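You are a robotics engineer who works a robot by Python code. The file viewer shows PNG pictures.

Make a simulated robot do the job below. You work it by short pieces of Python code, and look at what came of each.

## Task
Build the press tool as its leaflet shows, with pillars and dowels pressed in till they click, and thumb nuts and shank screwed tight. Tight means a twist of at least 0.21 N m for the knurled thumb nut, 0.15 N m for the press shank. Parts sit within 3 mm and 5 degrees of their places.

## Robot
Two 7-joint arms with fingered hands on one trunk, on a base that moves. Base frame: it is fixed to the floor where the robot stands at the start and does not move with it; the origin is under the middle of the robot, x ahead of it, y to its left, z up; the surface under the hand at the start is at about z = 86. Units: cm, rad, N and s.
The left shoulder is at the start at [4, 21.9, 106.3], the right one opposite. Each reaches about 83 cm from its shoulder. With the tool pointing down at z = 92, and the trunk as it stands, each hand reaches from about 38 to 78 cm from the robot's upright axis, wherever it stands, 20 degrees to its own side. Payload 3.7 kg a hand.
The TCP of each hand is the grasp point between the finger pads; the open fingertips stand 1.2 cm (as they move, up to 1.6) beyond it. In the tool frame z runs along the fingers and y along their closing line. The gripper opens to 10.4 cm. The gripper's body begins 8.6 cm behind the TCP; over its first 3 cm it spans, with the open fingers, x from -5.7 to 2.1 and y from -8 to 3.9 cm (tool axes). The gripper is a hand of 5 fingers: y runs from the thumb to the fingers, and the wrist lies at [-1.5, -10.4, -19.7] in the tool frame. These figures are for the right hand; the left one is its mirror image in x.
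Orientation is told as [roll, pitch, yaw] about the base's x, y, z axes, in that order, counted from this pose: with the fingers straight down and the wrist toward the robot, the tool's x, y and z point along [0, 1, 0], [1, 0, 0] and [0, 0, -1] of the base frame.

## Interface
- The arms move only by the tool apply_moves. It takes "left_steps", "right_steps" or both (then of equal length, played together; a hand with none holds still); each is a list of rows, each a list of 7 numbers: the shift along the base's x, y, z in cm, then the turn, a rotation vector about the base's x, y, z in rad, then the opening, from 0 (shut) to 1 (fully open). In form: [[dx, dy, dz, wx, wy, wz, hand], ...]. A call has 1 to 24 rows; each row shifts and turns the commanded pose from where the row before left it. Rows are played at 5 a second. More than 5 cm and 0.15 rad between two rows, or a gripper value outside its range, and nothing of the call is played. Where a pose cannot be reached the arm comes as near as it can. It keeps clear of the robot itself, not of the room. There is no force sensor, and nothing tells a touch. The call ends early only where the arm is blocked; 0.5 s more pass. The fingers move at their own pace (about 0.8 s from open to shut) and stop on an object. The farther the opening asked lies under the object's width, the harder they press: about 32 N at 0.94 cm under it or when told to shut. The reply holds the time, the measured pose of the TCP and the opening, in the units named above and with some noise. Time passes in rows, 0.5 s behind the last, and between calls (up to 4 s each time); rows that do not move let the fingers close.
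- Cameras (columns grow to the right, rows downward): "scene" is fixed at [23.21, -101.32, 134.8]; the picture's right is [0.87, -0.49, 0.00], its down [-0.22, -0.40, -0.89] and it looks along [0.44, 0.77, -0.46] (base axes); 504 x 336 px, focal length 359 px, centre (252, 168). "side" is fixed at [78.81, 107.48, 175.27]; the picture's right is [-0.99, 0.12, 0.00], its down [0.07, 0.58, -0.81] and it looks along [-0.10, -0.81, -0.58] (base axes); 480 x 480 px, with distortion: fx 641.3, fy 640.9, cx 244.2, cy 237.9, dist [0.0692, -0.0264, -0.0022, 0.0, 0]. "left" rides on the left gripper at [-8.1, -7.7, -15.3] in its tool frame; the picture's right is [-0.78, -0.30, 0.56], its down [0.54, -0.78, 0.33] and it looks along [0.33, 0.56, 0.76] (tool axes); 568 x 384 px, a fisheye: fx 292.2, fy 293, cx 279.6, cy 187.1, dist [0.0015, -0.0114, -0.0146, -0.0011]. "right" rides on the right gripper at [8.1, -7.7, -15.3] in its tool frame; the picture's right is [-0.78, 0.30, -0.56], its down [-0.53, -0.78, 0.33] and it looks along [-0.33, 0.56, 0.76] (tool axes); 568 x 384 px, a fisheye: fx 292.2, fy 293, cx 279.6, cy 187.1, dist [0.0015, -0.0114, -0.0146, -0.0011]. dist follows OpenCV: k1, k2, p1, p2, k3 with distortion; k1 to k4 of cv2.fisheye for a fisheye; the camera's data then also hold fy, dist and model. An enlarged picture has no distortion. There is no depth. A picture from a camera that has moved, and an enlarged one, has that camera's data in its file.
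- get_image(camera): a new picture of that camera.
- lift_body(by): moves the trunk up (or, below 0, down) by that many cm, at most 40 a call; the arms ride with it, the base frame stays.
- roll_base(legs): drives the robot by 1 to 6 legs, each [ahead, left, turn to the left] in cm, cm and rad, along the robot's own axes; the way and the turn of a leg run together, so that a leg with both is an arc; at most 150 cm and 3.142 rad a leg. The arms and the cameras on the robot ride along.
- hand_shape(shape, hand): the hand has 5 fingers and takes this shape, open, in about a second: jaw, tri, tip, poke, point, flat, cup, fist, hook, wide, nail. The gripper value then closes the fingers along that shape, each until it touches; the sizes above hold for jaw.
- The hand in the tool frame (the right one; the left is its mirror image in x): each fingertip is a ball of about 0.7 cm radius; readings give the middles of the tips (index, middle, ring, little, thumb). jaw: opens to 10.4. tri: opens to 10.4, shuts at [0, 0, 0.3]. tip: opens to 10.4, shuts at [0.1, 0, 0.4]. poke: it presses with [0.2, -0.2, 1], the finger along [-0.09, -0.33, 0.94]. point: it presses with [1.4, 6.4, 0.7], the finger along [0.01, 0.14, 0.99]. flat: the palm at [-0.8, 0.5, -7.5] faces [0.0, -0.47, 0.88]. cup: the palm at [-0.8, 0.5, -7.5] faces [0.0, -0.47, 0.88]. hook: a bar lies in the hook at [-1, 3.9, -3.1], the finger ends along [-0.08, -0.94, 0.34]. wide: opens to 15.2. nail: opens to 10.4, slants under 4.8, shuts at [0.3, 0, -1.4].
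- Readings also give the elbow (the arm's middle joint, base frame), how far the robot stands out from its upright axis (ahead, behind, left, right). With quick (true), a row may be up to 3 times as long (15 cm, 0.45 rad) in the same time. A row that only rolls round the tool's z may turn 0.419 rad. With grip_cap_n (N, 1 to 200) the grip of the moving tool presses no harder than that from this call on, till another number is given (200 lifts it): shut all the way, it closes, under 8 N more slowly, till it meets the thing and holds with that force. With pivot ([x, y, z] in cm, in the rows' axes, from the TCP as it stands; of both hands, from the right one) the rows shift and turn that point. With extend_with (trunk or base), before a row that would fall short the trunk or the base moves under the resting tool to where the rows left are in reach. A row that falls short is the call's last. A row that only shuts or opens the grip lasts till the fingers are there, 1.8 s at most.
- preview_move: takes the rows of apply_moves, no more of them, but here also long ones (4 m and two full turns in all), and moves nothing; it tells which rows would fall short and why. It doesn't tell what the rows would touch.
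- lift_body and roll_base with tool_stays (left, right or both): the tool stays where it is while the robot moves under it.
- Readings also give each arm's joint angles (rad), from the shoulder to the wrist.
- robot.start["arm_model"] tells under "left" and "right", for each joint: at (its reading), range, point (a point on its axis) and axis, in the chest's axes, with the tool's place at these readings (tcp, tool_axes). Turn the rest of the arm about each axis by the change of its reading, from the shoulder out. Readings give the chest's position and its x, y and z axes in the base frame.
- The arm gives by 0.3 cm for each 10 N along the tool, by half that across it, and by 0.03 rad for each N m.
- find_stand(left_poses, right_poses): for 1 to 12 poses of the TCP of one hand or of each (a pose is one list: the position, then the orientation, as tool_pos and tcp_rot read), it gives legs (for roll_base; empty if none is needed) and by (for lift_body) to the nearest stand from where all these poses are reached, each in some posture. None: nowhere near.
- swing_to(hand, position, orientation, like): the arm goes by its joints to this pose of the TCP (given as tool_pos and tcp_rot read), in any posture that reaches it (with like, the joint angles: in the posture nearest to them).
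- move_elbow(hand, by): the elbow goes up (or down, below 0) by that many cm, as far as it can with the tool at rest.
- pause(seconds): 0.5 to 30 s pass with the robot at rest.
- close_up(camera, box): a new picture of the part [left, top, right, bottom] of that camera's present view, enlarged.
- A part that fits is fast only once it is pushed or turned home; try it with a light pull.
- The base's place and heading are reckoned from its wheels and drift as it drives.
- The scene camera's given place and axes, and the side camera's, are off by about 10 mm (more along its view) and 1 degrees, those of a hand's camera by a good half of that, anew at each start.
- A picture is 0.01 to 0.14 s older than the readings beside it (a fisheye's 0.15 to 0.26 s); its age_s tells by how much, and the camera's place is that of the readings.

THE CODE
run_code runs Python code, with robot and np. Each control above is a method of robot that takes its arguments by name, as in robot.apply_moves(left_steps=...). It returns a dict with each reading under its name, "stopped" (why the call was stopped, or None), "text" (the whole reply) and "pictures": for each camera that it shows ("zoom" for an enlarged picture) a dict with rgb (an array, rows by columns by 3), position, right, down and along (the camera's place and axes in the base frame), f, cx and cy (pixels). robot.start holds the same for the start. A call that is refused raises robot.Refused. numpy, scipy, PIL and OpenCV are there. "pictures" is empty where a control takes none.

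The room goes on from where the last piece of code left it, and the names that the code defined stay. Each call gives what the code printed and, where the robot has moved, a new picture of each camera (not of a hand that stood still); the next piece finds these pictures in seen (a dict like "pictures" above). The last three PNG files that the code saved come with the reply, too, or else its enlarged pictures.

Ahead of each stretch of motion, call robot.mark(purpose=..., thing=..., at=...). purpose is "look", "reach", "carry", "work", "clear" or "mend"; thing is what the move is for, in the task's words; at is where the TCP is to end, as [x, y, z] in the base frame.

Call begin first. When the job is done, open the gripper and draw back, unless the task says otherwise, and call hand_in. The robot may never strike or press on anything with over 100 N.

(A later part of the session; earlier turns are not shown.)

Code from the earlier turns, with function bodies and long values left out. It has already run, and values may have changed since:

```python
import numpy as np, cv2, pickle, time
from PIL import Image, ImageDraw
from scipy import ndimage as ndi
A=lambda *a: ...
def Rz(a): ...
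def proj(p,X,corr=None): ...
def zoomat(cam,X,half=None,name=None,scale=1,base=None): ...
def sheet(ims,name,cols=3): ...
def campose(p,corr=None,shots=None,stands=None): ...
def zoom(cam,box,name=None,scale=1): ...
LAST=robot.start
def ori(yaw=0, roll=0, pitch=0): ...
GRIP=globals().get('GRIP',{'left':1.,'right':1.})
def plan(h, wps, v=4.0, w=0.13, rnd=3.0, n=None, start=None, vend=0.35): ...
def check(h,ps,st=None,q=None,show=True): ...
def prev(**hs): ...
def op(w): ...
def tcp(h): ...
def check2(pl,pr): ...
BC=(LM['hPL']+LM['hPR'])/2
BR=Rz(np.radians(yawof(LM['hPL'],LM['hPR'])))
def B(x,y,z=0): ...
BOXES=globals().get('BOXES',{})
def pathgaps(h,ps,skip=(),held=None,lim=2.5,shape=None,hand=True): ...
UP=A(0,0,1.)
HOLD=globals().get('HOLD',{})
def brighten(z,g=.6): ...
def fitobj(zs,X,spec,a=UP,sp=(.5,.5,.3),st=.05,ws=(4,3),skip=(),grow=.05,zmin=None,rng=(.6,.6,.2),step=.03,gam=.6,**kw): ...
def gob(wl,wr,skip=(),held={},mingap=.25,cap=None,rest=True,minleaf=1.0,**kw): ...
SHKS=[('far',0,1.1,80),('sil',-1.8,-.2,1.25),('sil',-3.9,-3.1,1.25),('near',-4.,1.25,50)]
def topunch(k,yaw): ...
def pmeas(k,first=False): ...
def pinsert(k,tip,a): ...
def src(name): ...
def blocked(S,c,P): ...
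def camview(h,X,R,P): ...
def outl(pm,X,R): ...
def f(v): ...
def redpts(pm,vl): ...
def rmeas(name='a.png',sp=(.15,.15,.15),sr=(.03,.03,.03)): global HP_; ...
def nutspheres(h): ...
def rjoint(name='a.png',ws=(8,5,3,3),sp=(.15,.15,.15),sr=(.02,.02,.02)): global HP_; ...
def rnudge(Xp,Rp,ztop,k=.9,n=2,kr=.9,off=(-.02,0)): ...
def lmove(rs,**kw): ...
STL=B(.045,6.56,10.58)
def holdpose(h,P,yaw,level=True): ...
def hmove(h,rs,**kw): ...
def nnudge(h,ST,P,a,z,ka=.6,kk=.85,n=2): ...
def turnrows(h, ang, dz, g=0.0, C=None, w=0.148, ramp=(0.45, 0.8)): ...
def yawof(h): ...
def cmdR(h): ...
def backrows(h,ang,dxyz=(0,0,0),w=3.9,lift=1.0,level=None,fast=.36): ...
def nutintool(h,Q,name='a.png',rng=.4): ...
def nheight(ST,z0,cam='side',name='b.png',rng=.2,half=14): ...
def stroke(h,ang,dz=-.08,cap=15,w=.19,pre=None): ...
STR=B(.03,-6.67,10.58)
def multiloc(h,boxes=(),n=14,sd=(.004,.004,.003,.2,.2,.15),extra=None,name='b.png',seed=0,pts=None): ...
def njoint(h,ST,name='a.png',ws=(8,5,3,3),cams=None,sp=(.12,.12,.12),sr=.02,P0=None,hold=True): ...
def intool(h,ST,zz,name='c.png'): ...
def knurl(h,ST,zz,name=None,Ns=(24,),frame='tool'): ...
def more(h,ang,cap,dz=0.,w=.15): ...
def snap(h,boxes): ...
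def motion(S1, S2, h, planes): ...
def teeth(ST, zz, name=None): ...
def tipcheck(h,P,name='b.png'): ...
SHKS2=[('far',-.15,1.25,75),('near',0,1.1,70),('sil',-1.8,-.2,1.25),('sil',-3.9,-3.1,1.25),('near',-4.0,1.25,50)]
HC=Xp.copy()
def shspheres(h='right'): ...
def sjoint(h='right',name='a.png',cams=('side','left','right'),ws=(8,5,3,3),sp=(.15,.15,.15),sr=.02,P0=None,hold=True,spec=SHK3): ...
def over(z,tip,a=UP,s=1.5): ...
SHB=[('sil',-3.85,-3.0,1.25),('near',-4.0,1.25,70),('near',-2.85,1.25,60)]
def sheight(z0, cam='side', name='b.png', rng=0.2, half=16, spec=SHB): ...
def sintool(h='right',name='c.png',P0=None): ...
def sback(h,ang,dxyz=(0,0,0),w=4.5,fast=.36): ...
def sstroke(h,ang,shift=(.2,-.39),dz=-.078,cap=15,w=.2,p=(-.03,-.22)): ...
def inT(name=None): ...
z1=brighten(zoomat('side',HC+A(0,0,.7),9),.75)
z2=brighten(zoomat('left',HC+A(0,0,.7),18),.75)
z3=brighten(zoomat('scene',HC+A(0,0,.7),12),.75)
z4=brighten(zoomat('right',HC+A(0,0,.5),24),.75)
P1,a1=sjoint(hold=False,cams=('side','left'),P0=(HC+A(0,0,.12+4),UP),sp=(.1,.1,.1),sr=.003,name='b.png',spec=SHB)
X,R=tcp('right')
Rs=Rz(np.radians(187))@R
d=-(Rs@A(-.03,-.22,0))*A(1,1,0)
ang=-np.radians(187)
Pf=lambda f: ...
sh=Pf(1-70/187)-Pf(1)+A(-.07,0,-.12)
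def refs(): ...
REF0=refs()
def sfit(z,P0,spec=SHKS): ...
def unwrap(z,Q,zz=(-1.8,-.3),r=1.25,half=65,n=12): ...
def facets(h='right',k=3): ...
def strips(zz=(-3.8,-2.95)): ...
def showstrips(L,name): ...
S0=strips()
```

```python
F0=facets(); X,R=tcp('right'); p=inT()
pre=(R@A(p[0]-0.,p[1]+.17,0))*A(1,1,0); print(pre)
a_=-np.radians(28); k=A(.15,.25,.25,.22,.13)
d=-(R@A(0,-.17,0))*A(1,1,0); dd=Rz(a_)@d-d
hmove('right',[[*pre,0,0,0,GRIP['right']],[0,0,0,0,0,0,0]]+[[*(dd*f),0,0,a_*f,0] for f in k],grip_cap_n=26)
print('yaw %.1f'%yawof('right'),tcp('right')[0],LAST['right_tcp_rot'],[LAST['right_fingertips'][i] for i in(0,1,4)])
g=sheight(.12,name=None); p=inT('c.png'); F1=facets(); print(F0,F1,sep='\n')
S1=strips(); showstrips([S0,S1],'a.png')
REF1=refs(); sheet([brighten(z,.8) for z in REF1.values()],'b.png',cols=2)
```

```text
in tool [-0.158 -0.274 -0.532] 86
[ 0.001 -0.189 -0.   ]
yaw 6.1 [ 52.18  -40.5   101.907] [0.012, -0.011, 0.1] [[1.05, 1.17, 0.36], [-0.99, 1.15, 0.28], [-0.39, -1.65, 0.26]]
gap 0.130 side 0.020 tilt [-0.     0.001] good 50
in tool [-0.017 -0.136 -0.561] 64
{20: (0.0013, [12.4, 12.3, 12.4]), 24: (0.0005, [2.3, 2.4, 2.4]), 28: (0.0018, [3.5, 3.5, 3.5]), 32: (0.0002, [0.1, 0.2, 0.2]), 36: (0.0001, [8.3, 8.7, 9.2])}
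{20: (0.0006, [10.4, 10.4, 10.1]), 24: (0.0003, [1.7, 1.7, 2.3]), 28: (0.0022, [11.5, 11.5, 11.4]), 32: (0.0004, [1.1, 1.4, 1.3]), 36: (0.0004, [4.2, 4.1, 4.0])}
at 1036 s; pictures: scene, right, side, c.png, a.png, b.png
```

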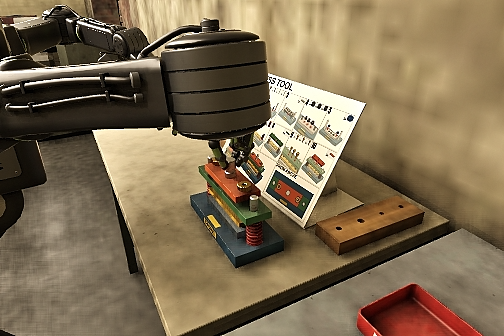

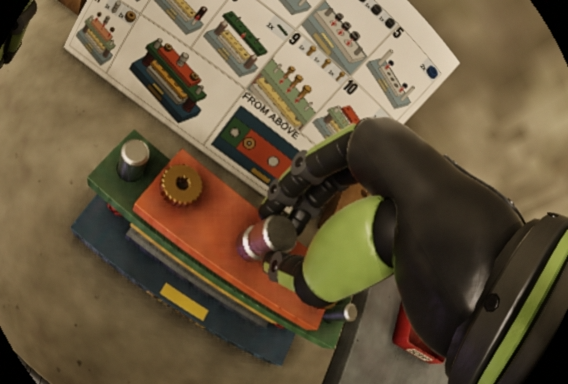

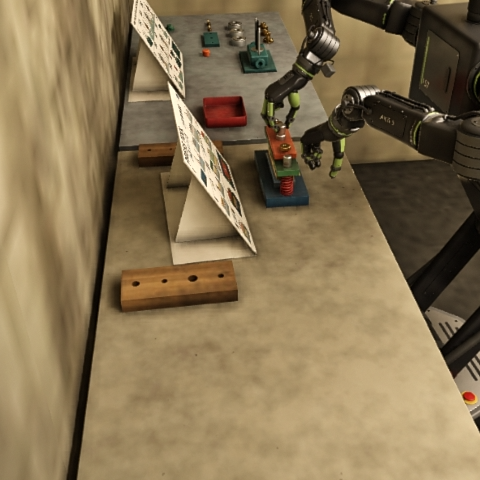

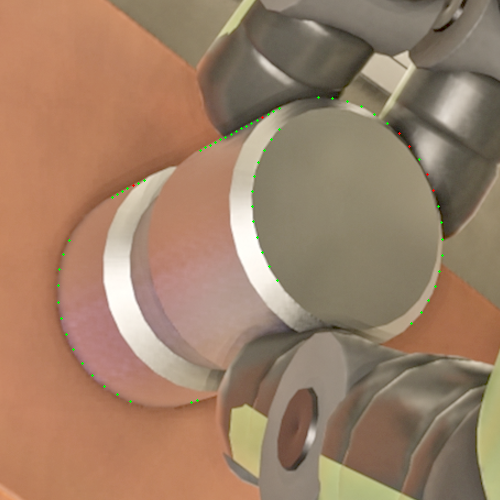

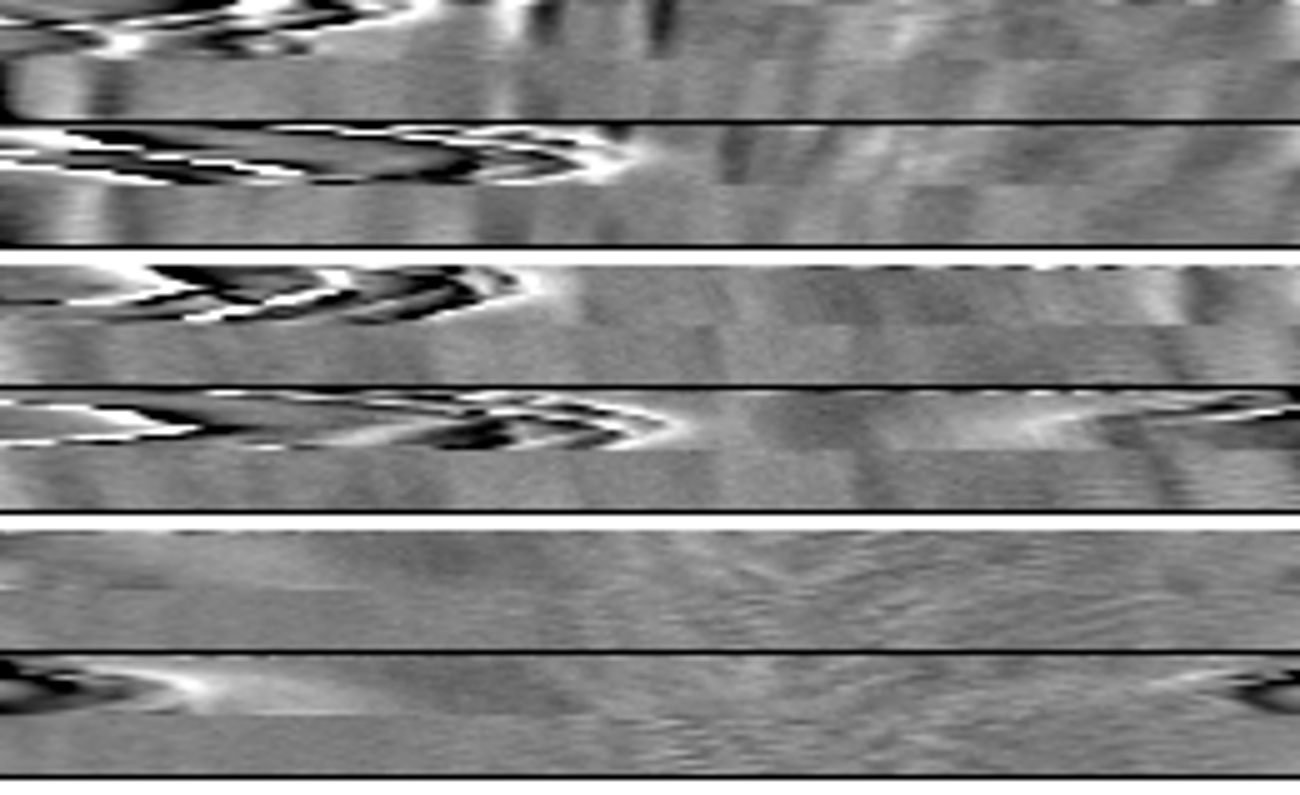

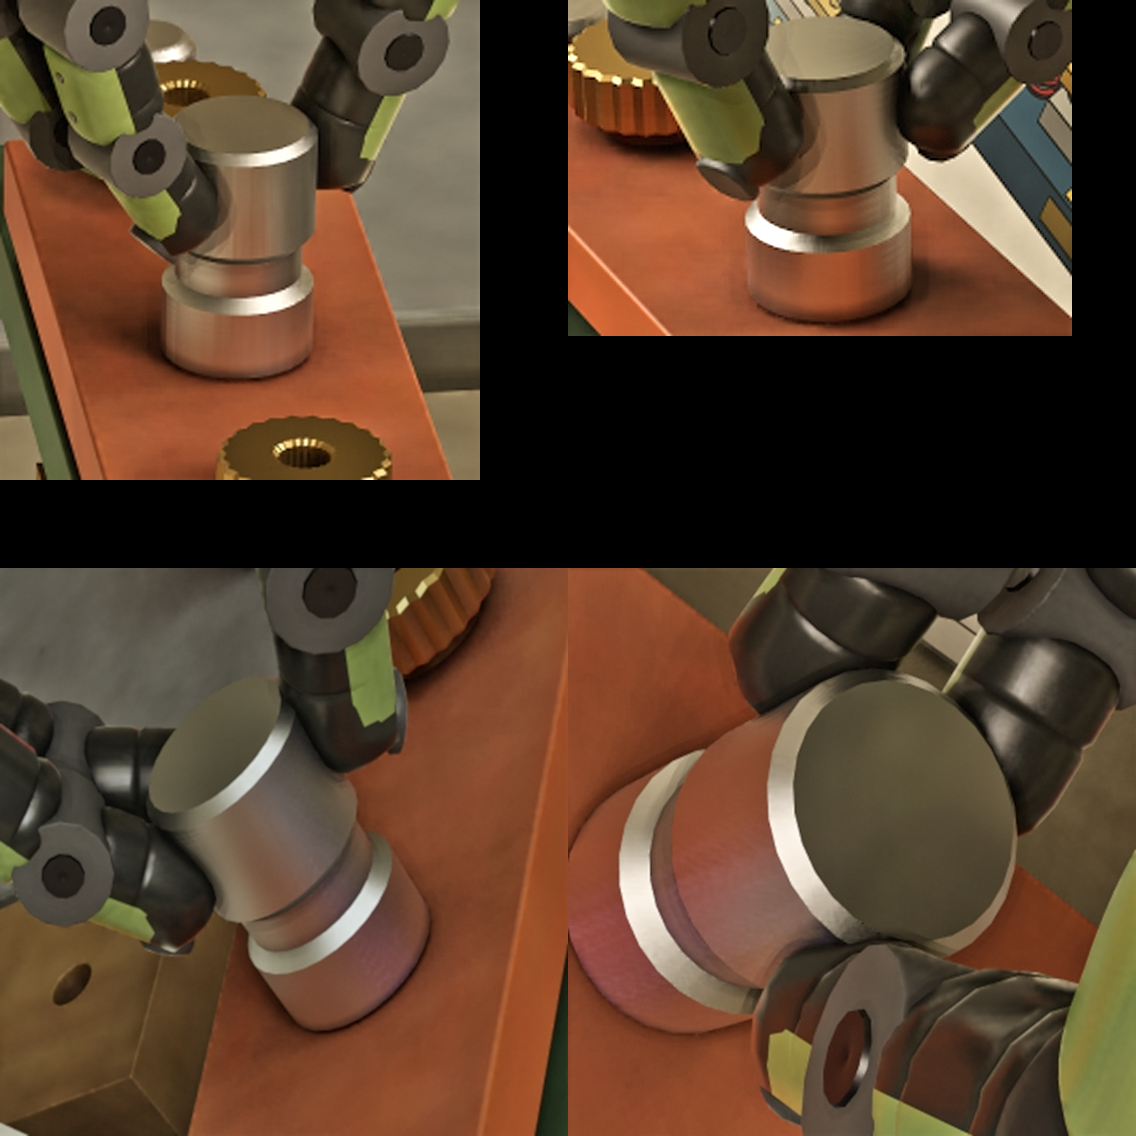

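```python
a_=-np.radians(13)
hmove('right',[[0,0,0,0,0,a_*f,0] for f in (.25,.45,.3)],grip_cap_n=32)
print('yaw %.1f'%yawof('right'),tcp('right')[0],LAST['right_tcp_rot'],[LAST['right_fingertips'][i] for i in(0,1,4)])
g=sheight(.12,name=None); p=inT('c.png'); F2=facets(); print(F1[28],F2,sep='\n')
REF2=refs(); sheet([brighten(z,.8) for z in REF2.values()],'b.png',cols=2)
```

```text
yaw -7.2 [ 52.118 -41.179 102.013] [0.005, -0.012, -0.133] [[0.99, 1.54, 0.49], [-1.03, 0.19, 0.05], [-0.05, -1.54, 0.2]]
gap 0.107 side 0.063 tilt [0.001 0.001] good 51
in tool [ 0.255  0.095 -0.62 ] 20
(0.0022, [11.5, 11.5, 11.4])
{20: (0.0049, [11.7, 11.9, 9.2]), 24: (0.0024, [0.3, 0.1, 10.5]), 28: (0.0006, [7.5, 8.1, 0.1]), 32: (0.0045, [8.7, 8.6, 8.1]), 36: (0.0008, [1.8, 1.9, 7.3])}
at 1038 s; pictures: scene, right, side, c.png, b.png
```

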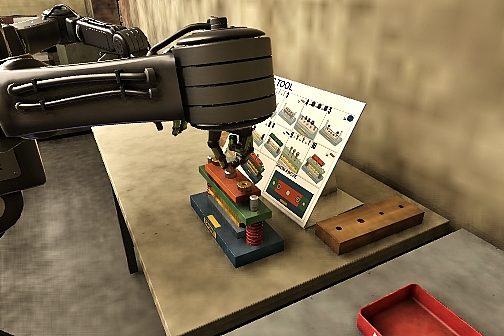

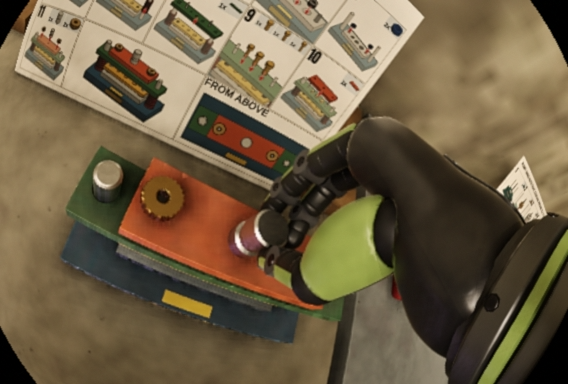

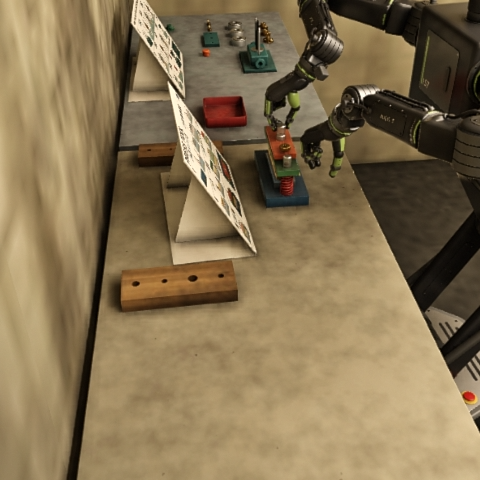

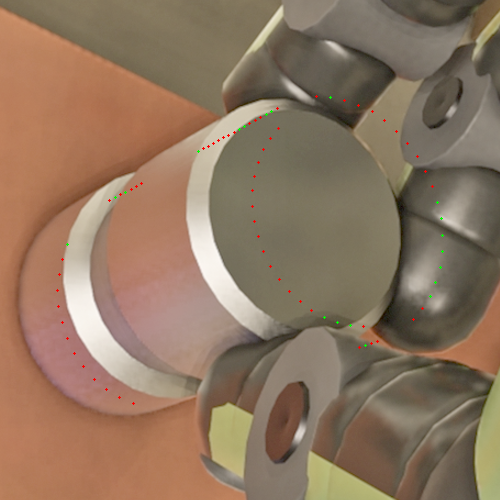

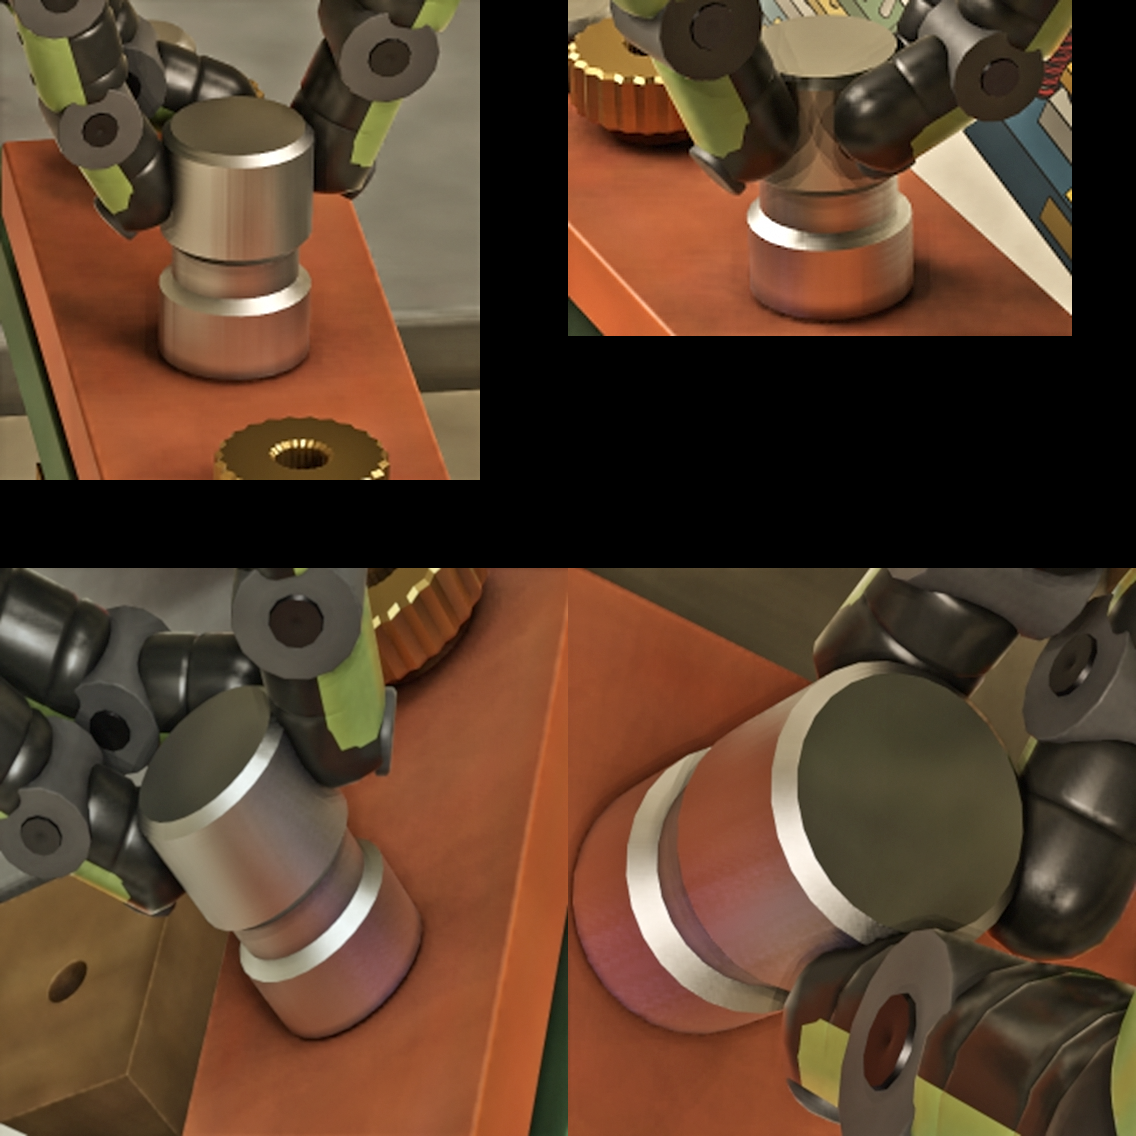

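```python
def facets2(p0,h='right',k=2):
    out=[]
    for i in range(k):
        X,R=tcp(h); P0=X+R@A(p0); z=zoomat(h,P0-UP*1.2,44); Q,aq=sfit(z,P0,SHKS2); z=zoomat(h,Q,26); g=ndi.gaussian_filter(z['rgb'].astype(float).mean(2),1.); an=np.radians(np.arange(0,360,.5)); rr=np.arange(1.0,1.2,.002)
        P=Q+np.stack([rr[:,None]*np.cos(an),rr[:,None]*np.sin(an),0*rr[:,None]*an],-1); U=proj(z,P.reshape(-1,3)); I=ndi.map_coordinates(g,U[:,::-1].T,order=1).reshape(len(rr),-1)
        G=np.abs(ndi.gaussian_filter1d(I,3,axis=0,order=1)); Wt=np.maximum(G-.6*G.max(0),0); rad=(Wt*rr[:,None]).sum(0)/(Wt.sum(0)+1e-9); w=np.clip(G.max(0)/np.percentile(G.max(0),80),0,1)**2
        e=np.clip(rad-ndi.median_filter(rad,61,mode='wrap'),-.012,.012); out.append({m:(w*e*np.exp(1j*m*an)).sum()/w.sum()*2 for m in(24,26,27,28,29,30,32)})
    print('in tool',(Q-X)@R)
    return {m:(round(float(abs(np.mean([o[m] for o in out]))),4),[round(float(np.degrees(np.angle(o[m]))/m%(360/m)),1) for o in out]) for m in out[0]}
print(facets2((.68,-.1,-.6)))
S2=strips(); showstrips([S0,S1,S2],'a.png')
```

```text
in tool [ 0.646 -0.159 -0.59 ]
{24: (0.0007, [0.2, 0.2]), 26: (0.0003, [2.3, 2.3]), 27: (0.001, [4.7, 4.7]), 28: (0.0022, [8.2, 8.2]), 29: (0.0019, [11.8, 11.8]), 30: (0.0008, [2.5, 2.5]), 32: (0.0006, [2.8, 2.8])}
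at 1038 s; pictures: a.png
```

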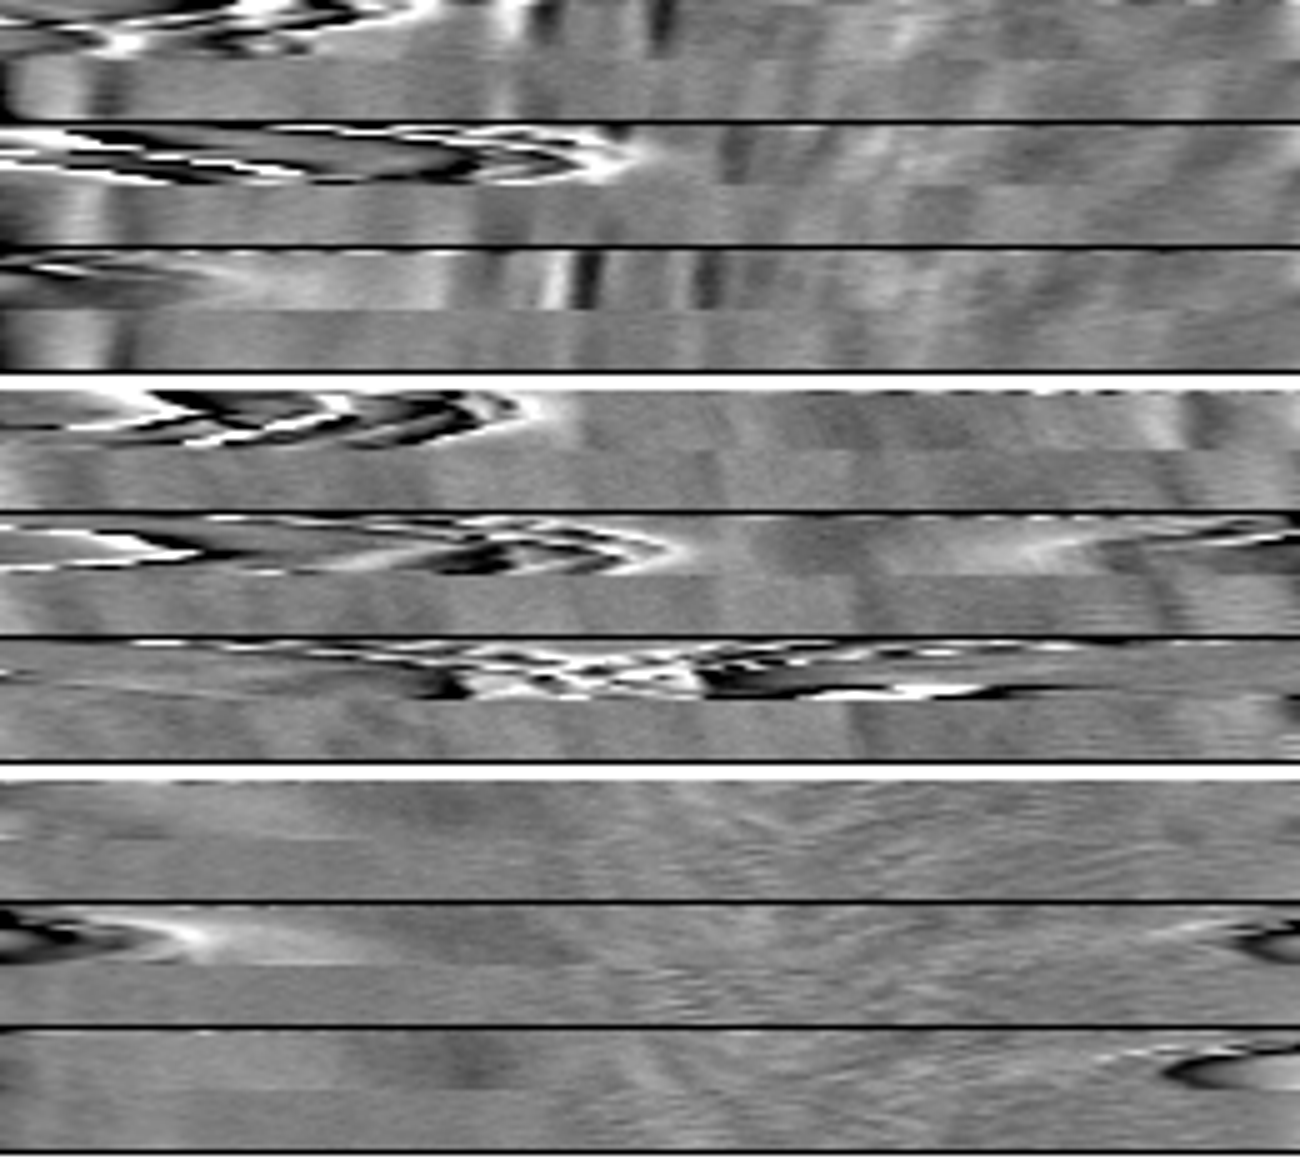

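```python
print(src('gob')); print(src('plan')); print(src('ori')); print(tcp('left'),yawof('left'),GRIP)
```

```text
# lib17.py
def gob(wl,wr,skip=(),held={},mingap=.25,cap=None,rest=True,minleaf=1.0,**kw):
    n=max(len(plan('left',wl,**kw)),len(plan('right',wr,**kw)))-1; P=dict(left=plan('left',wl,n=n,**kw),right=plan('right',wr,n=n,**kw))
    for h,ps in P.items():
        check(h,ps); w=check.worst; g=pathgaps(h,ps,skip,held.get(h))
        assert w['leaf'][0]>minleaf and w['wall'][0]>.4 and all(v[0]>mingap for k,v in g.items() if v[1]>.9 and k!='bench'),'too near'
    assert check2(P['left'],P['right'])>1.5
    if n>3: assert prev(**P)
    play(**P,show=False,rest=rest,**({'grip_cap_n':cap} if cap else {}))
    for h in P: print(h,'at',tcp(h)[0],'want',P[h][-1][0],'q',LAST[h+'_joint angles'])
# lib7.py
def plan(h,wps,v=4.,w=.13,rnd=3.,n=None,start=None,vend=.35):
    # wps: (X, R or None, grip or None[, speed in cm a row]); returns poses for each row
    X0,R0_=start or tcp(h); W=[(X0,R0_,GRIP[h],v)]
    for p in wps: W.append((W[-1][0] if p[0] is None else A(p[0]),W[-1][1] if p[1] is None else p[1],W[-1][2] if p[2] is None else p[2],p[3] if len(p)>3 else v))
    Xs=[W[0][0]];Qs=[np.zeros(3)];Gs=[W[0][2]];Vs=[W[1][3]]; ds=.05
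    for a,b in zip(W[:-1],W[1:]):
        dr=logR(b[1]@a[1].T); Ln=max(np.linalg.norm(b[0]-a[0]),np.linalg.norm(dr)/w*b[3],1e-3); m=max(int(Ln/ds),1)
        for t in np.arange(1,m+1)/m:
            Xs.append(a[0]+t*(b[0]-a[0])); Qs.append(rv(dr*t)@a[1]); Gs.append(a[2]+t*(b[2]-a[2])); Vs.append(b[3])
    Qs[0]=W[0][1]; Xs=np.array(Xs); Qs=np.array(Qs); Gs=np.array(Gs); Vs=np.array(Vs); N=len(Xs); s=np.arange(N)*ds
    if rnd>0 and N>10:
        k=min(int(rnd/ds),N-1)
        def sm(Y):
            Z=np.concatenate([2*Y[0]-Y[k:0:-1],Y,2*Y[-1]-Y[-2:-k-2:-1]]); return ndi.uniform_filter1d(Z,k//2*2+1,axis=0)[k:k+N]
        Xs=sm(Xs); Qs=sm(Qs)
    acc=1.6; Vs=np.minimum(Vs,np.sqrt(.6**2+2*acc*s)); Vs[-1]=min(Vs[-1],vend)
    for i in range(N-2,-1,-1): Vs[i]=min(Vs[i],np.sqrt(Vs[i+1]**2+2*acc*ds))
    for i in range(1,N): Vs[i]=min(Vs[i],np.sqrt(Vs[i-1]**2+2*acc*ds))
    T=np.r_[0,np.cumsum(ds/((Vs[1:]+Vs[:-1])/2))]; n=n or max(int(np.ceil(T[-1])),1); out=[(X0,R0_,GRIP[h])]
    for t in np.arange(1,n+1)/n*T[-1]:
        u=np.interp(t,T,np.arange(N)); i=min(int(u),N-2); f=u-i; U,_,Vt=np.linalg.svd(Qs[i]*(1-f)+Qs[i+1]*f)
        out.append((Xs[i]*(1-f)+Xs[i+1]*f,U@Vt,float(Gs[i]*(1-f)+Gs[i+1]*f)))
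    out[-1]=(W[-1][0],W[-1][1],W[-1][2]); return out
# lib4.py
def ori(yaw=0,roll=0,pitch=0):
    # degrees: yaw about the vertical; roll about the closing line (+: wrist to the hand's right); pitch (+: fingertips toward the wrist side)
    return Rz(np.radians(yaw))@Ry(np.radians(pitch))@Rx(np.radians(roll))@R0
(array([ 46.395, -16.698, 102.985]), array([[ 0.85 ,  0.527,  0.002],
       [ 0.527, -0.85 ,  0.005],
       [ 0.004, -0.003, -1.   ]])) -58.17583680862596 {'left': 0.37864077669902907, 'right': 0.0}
at 1038 s; pictures: none, as the robot has not moved
```

```python
robot.mark(purpose="clear", thing="press shank", at=[42,-55,113])
hmove('right',[[0,0,0,0,0,0,op(5.4)]],rest=False)
X,R=tcp('right'); print(X,[LAST['right_fingertips'][i] for i in(0,1,4)])
print(facets2((0,-.2,-.6)))
HOLD.pop('right',None)
wr=[(X+A(0,0,4.5),R,op(6),2.),(A(46,-48,111),ori(0),op(8)),(A(41,-55,112.5),ori(5),1.)]
XL,RL=tcp('left'); wl=[(A(43.5,-14,106),ori(-54),op(7)),(A(40,-10,110),ori(-48),1.)]
n=max(len(plan('left',wl)),len(plan('right',wr)))-1; PP=dict(left=plan('left',wl,n=n),right=plan('right',wr,n=n))
for h,ps in PP.items(): check(h,ps); pathgaps(h,ps,(),None)
print(check2(PP['left'],PP['right']),prev(**PP)); print([np.round(p[0]-X,1).tolist() for p in PP['right']])
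```

```text
[ 52.37  -40.519 102.073] [[0.89, 3.53, 0.36], [-0.88, 3.42, 0.36], [0.0, -3.52, 0.26]]
in tool [ 0.048 -0.321 -0.469]
{24: (0.0006, [2.7, 2.8]), 26: (0.0001, [13.2, 13.2]), 27: (0.0013, [4.9, 4.9]), 28: (0.002, [8.0, 8.0]), 29: (0.0014, [11.8, 11.8]), 30: (0.0003, [3.1, 3.3]), 32: (0.0004, [3.0, 3.2])}
left 9 rows {'leaf': (19.83, 0), 'wall': (46.35, 0), 'chest': (9.87, 9), 'armz': (116.89, 9), '-err': (-0.02, 2), 'jm': (0.06, 9)} q [ 1.923  1.268 -1.636  2.451  1.648 -1.047  0.334] elb [ 19.898  24.221 126.443]
gaps left {}
right 9 rows {'leaf': (13.73, 0), 'wall': (39.58, 2), 'chest': (12.64, 6), 'armz': (116.67, 0), '-err': (-1.4, 9), 'jm': (0.0, 6)} q [ 2.191  1.586 -1.669  2.513  1.531 -1.497  0.909] elb [ 17.373 -81.43  123.519]
gaps right {'red': (2.43, 0)}
arm-arm (9.9, 0)
preview: ['right hand would fall short: row 7, 8, 9 (row 7: joint 4 at its end (1 is at the shoulder); short by 3.9 cm and 0.035 rad; the last pose is in reach with the trunk moved by -5.0 cm; with extend_with the robot looks for a place from which the rows are in reach)']
9.9 False
[[0.0, 0.0, 0.0], [-0.0, -0.0, 1.3], [-0.0, -0.0, 3.3], [-0.5, -0.6, 4.8], [-2.4, -2.9, 6.2], [-4.8, -5.6, 7.8], [-7.0, -8.4, 9.1], [-9.2, -11.5, 9.8], [-10.7, -13.6, 10.2], [-11.4, -14.5, 10.4]]
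at 1040 s; pictures: scene, right, side, 4496_zoom.png, 4498_zoom.png, 4500_zoom.png
```

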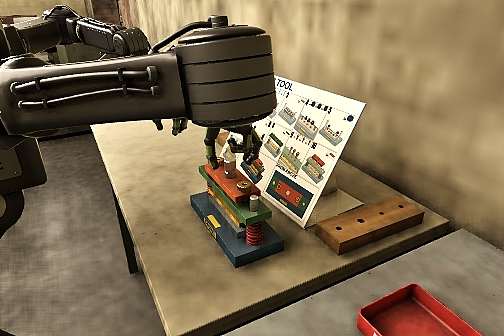

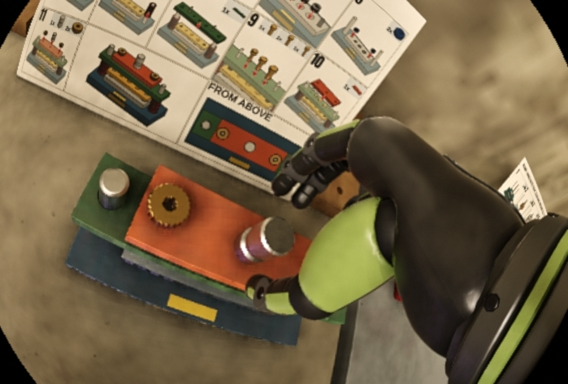

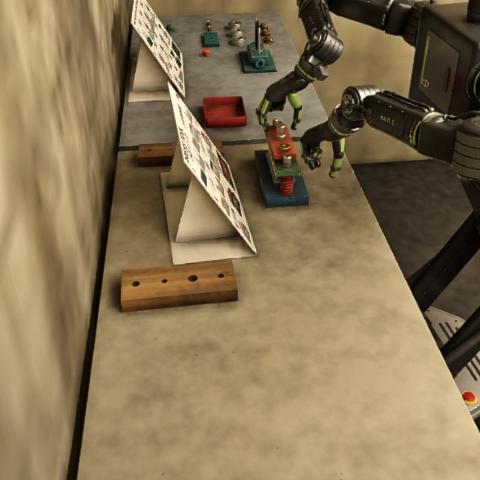

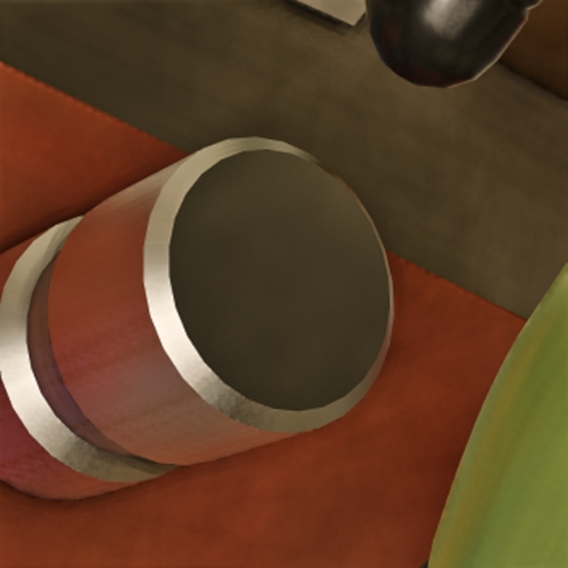

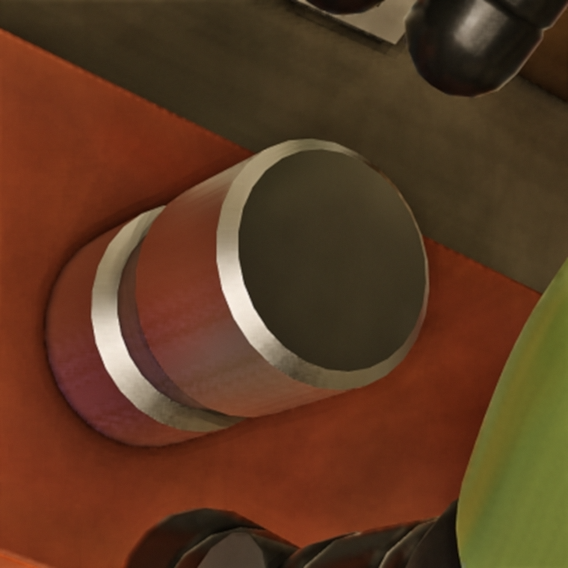

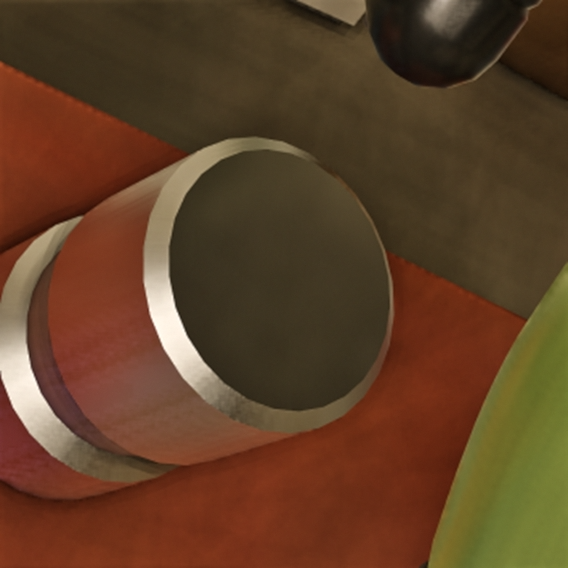

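```python
robot.mark(purpose="clear", thing="press tool", at=[48,-62,113])
wr=[(X+A(0,0,4.8),R,op(6),2.),(A(50,-51,112),ori(0),op(8)),(A(48,-62,113.5),ori(8),1.)]
wl=[(A(45,-13.5,106.5),ori(-54),op(7)),(A(43,-9,110),ori(-50),1.)]
gob(wl,wr)
```

```text
left 10 rows {'leaf': (19.83, 0), 'wall': (46.35, 0), 'chest': (13.19, 10), 'armz': (116.89, 10), '-err': (-0.01, 9), 'jm': (0.18, 10)} q [ 1.895  1.239 -1.645  2.329  1.696 -1.031  0.185] elb [ 20.839  23.939 126.395]
gaps left {}
right 10 rows {'leaf': (13.73, 0), 'wall': (39.57, 3), 'chest': (14.11, 0), 'armz': (116.67, 0), '-err': (-0.0, 10), 'jm': (0.16, 6)} q [ 2.07   1.634 -1.64   2.244  1.482 -1.372  0.555] elb [ 16.097 -81.55  122.678]
gaps right {'red': (2.43, 0)}
arm-arm (9.9, 0)
preview: ['every row is in reach']
left at [ 43.043  -9.129 109.909] want [ 43.  -9. 110.] q [1.868, 1.241, -1.621, 2.32, 1.7, -1.04, 0.178]
right at [ 48.279 -61.935 113.341] want [ 48.  -62.  113.5] q [2.025, 1.62, -1.6, 2.236, 1.478, -1.37, 0.567]
at 1043 s; pictures: scene, right, left, side
```

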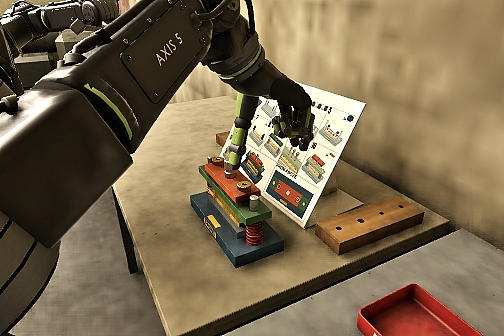

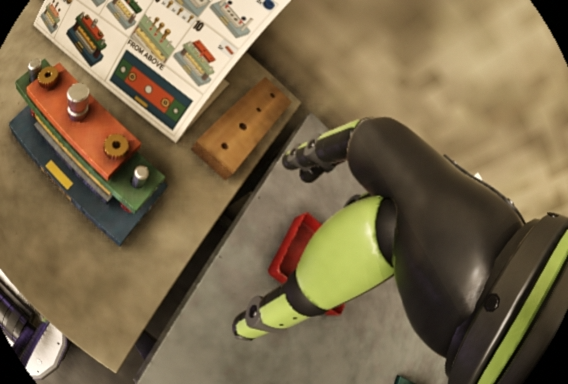

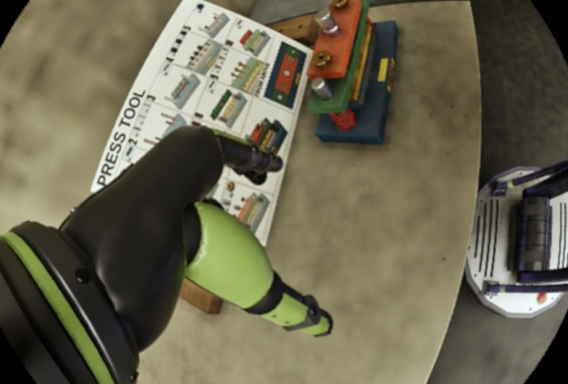

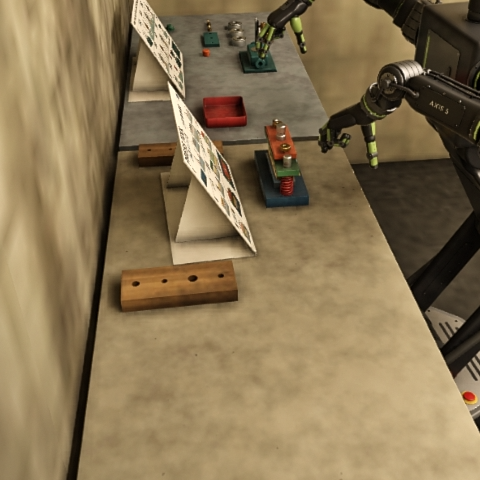

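```python
zs=[zoomat('side',B(0,0,6),52),zoomat('scene',B(0,0,6),80),zoom('right',[0,50,200,250]),zoom('left',[265,0,425,160]),zoom('scene',[225,85,375,235]),zoom('right',[30,0,220,150])]
sheet([brighten(z,.85) for z in zs],'a.png',cols=3)
g=sheight(.12,name=None)
print(src('nheight')[:80])
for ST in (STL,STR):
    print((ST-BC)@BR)
zs=[brighten(zoomat('scene',B(0,-6,9),22),.8),brighten(zoomat('side',B(0,6,9),18),.8),brighten(zoomat('right',B(0,-6,8),45),.8)]
sheet(zs,'b.png',cols=3)
```

```text
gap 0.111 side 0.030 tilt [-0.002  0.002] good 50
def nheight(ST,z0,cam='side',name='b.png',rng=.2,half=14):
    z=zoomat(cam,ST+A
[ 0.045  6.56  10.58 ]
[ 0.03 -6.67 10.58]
at 1043 s; pictures: a.png, b.png
```

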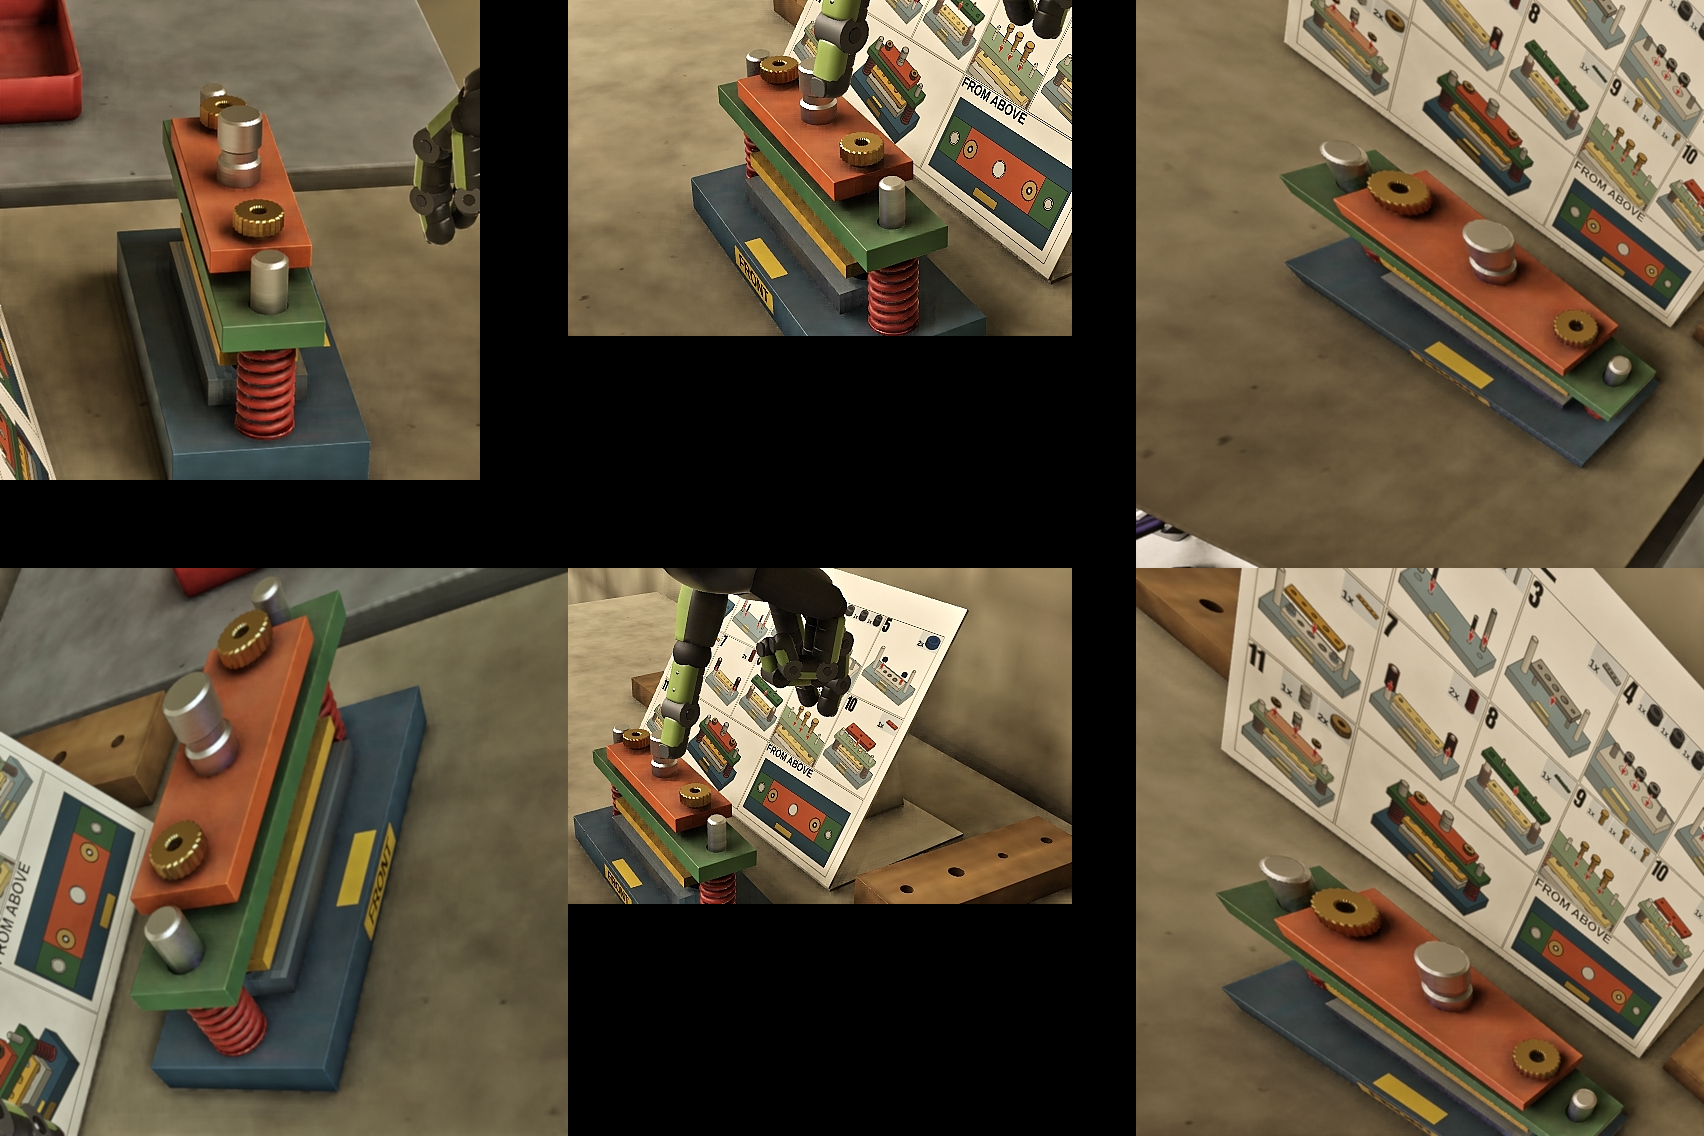

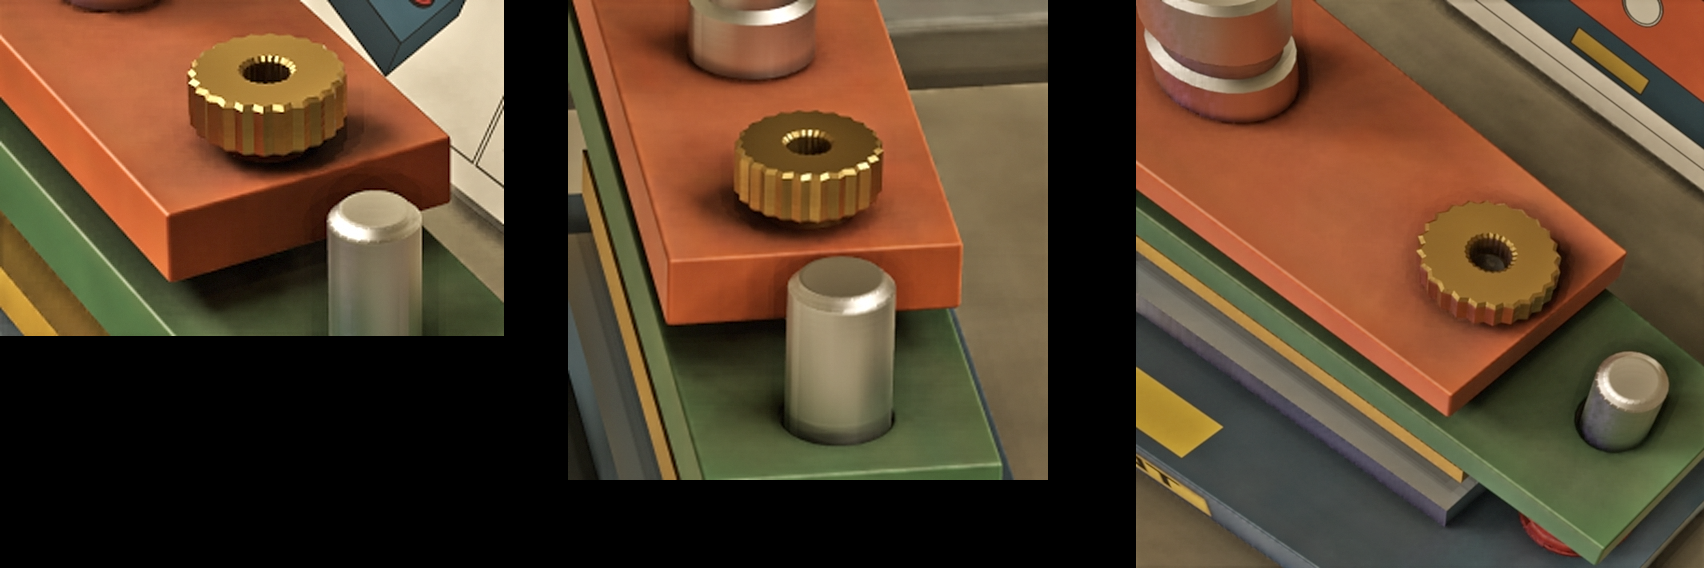

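Request:
hand_in()

```text
Handed in.
```

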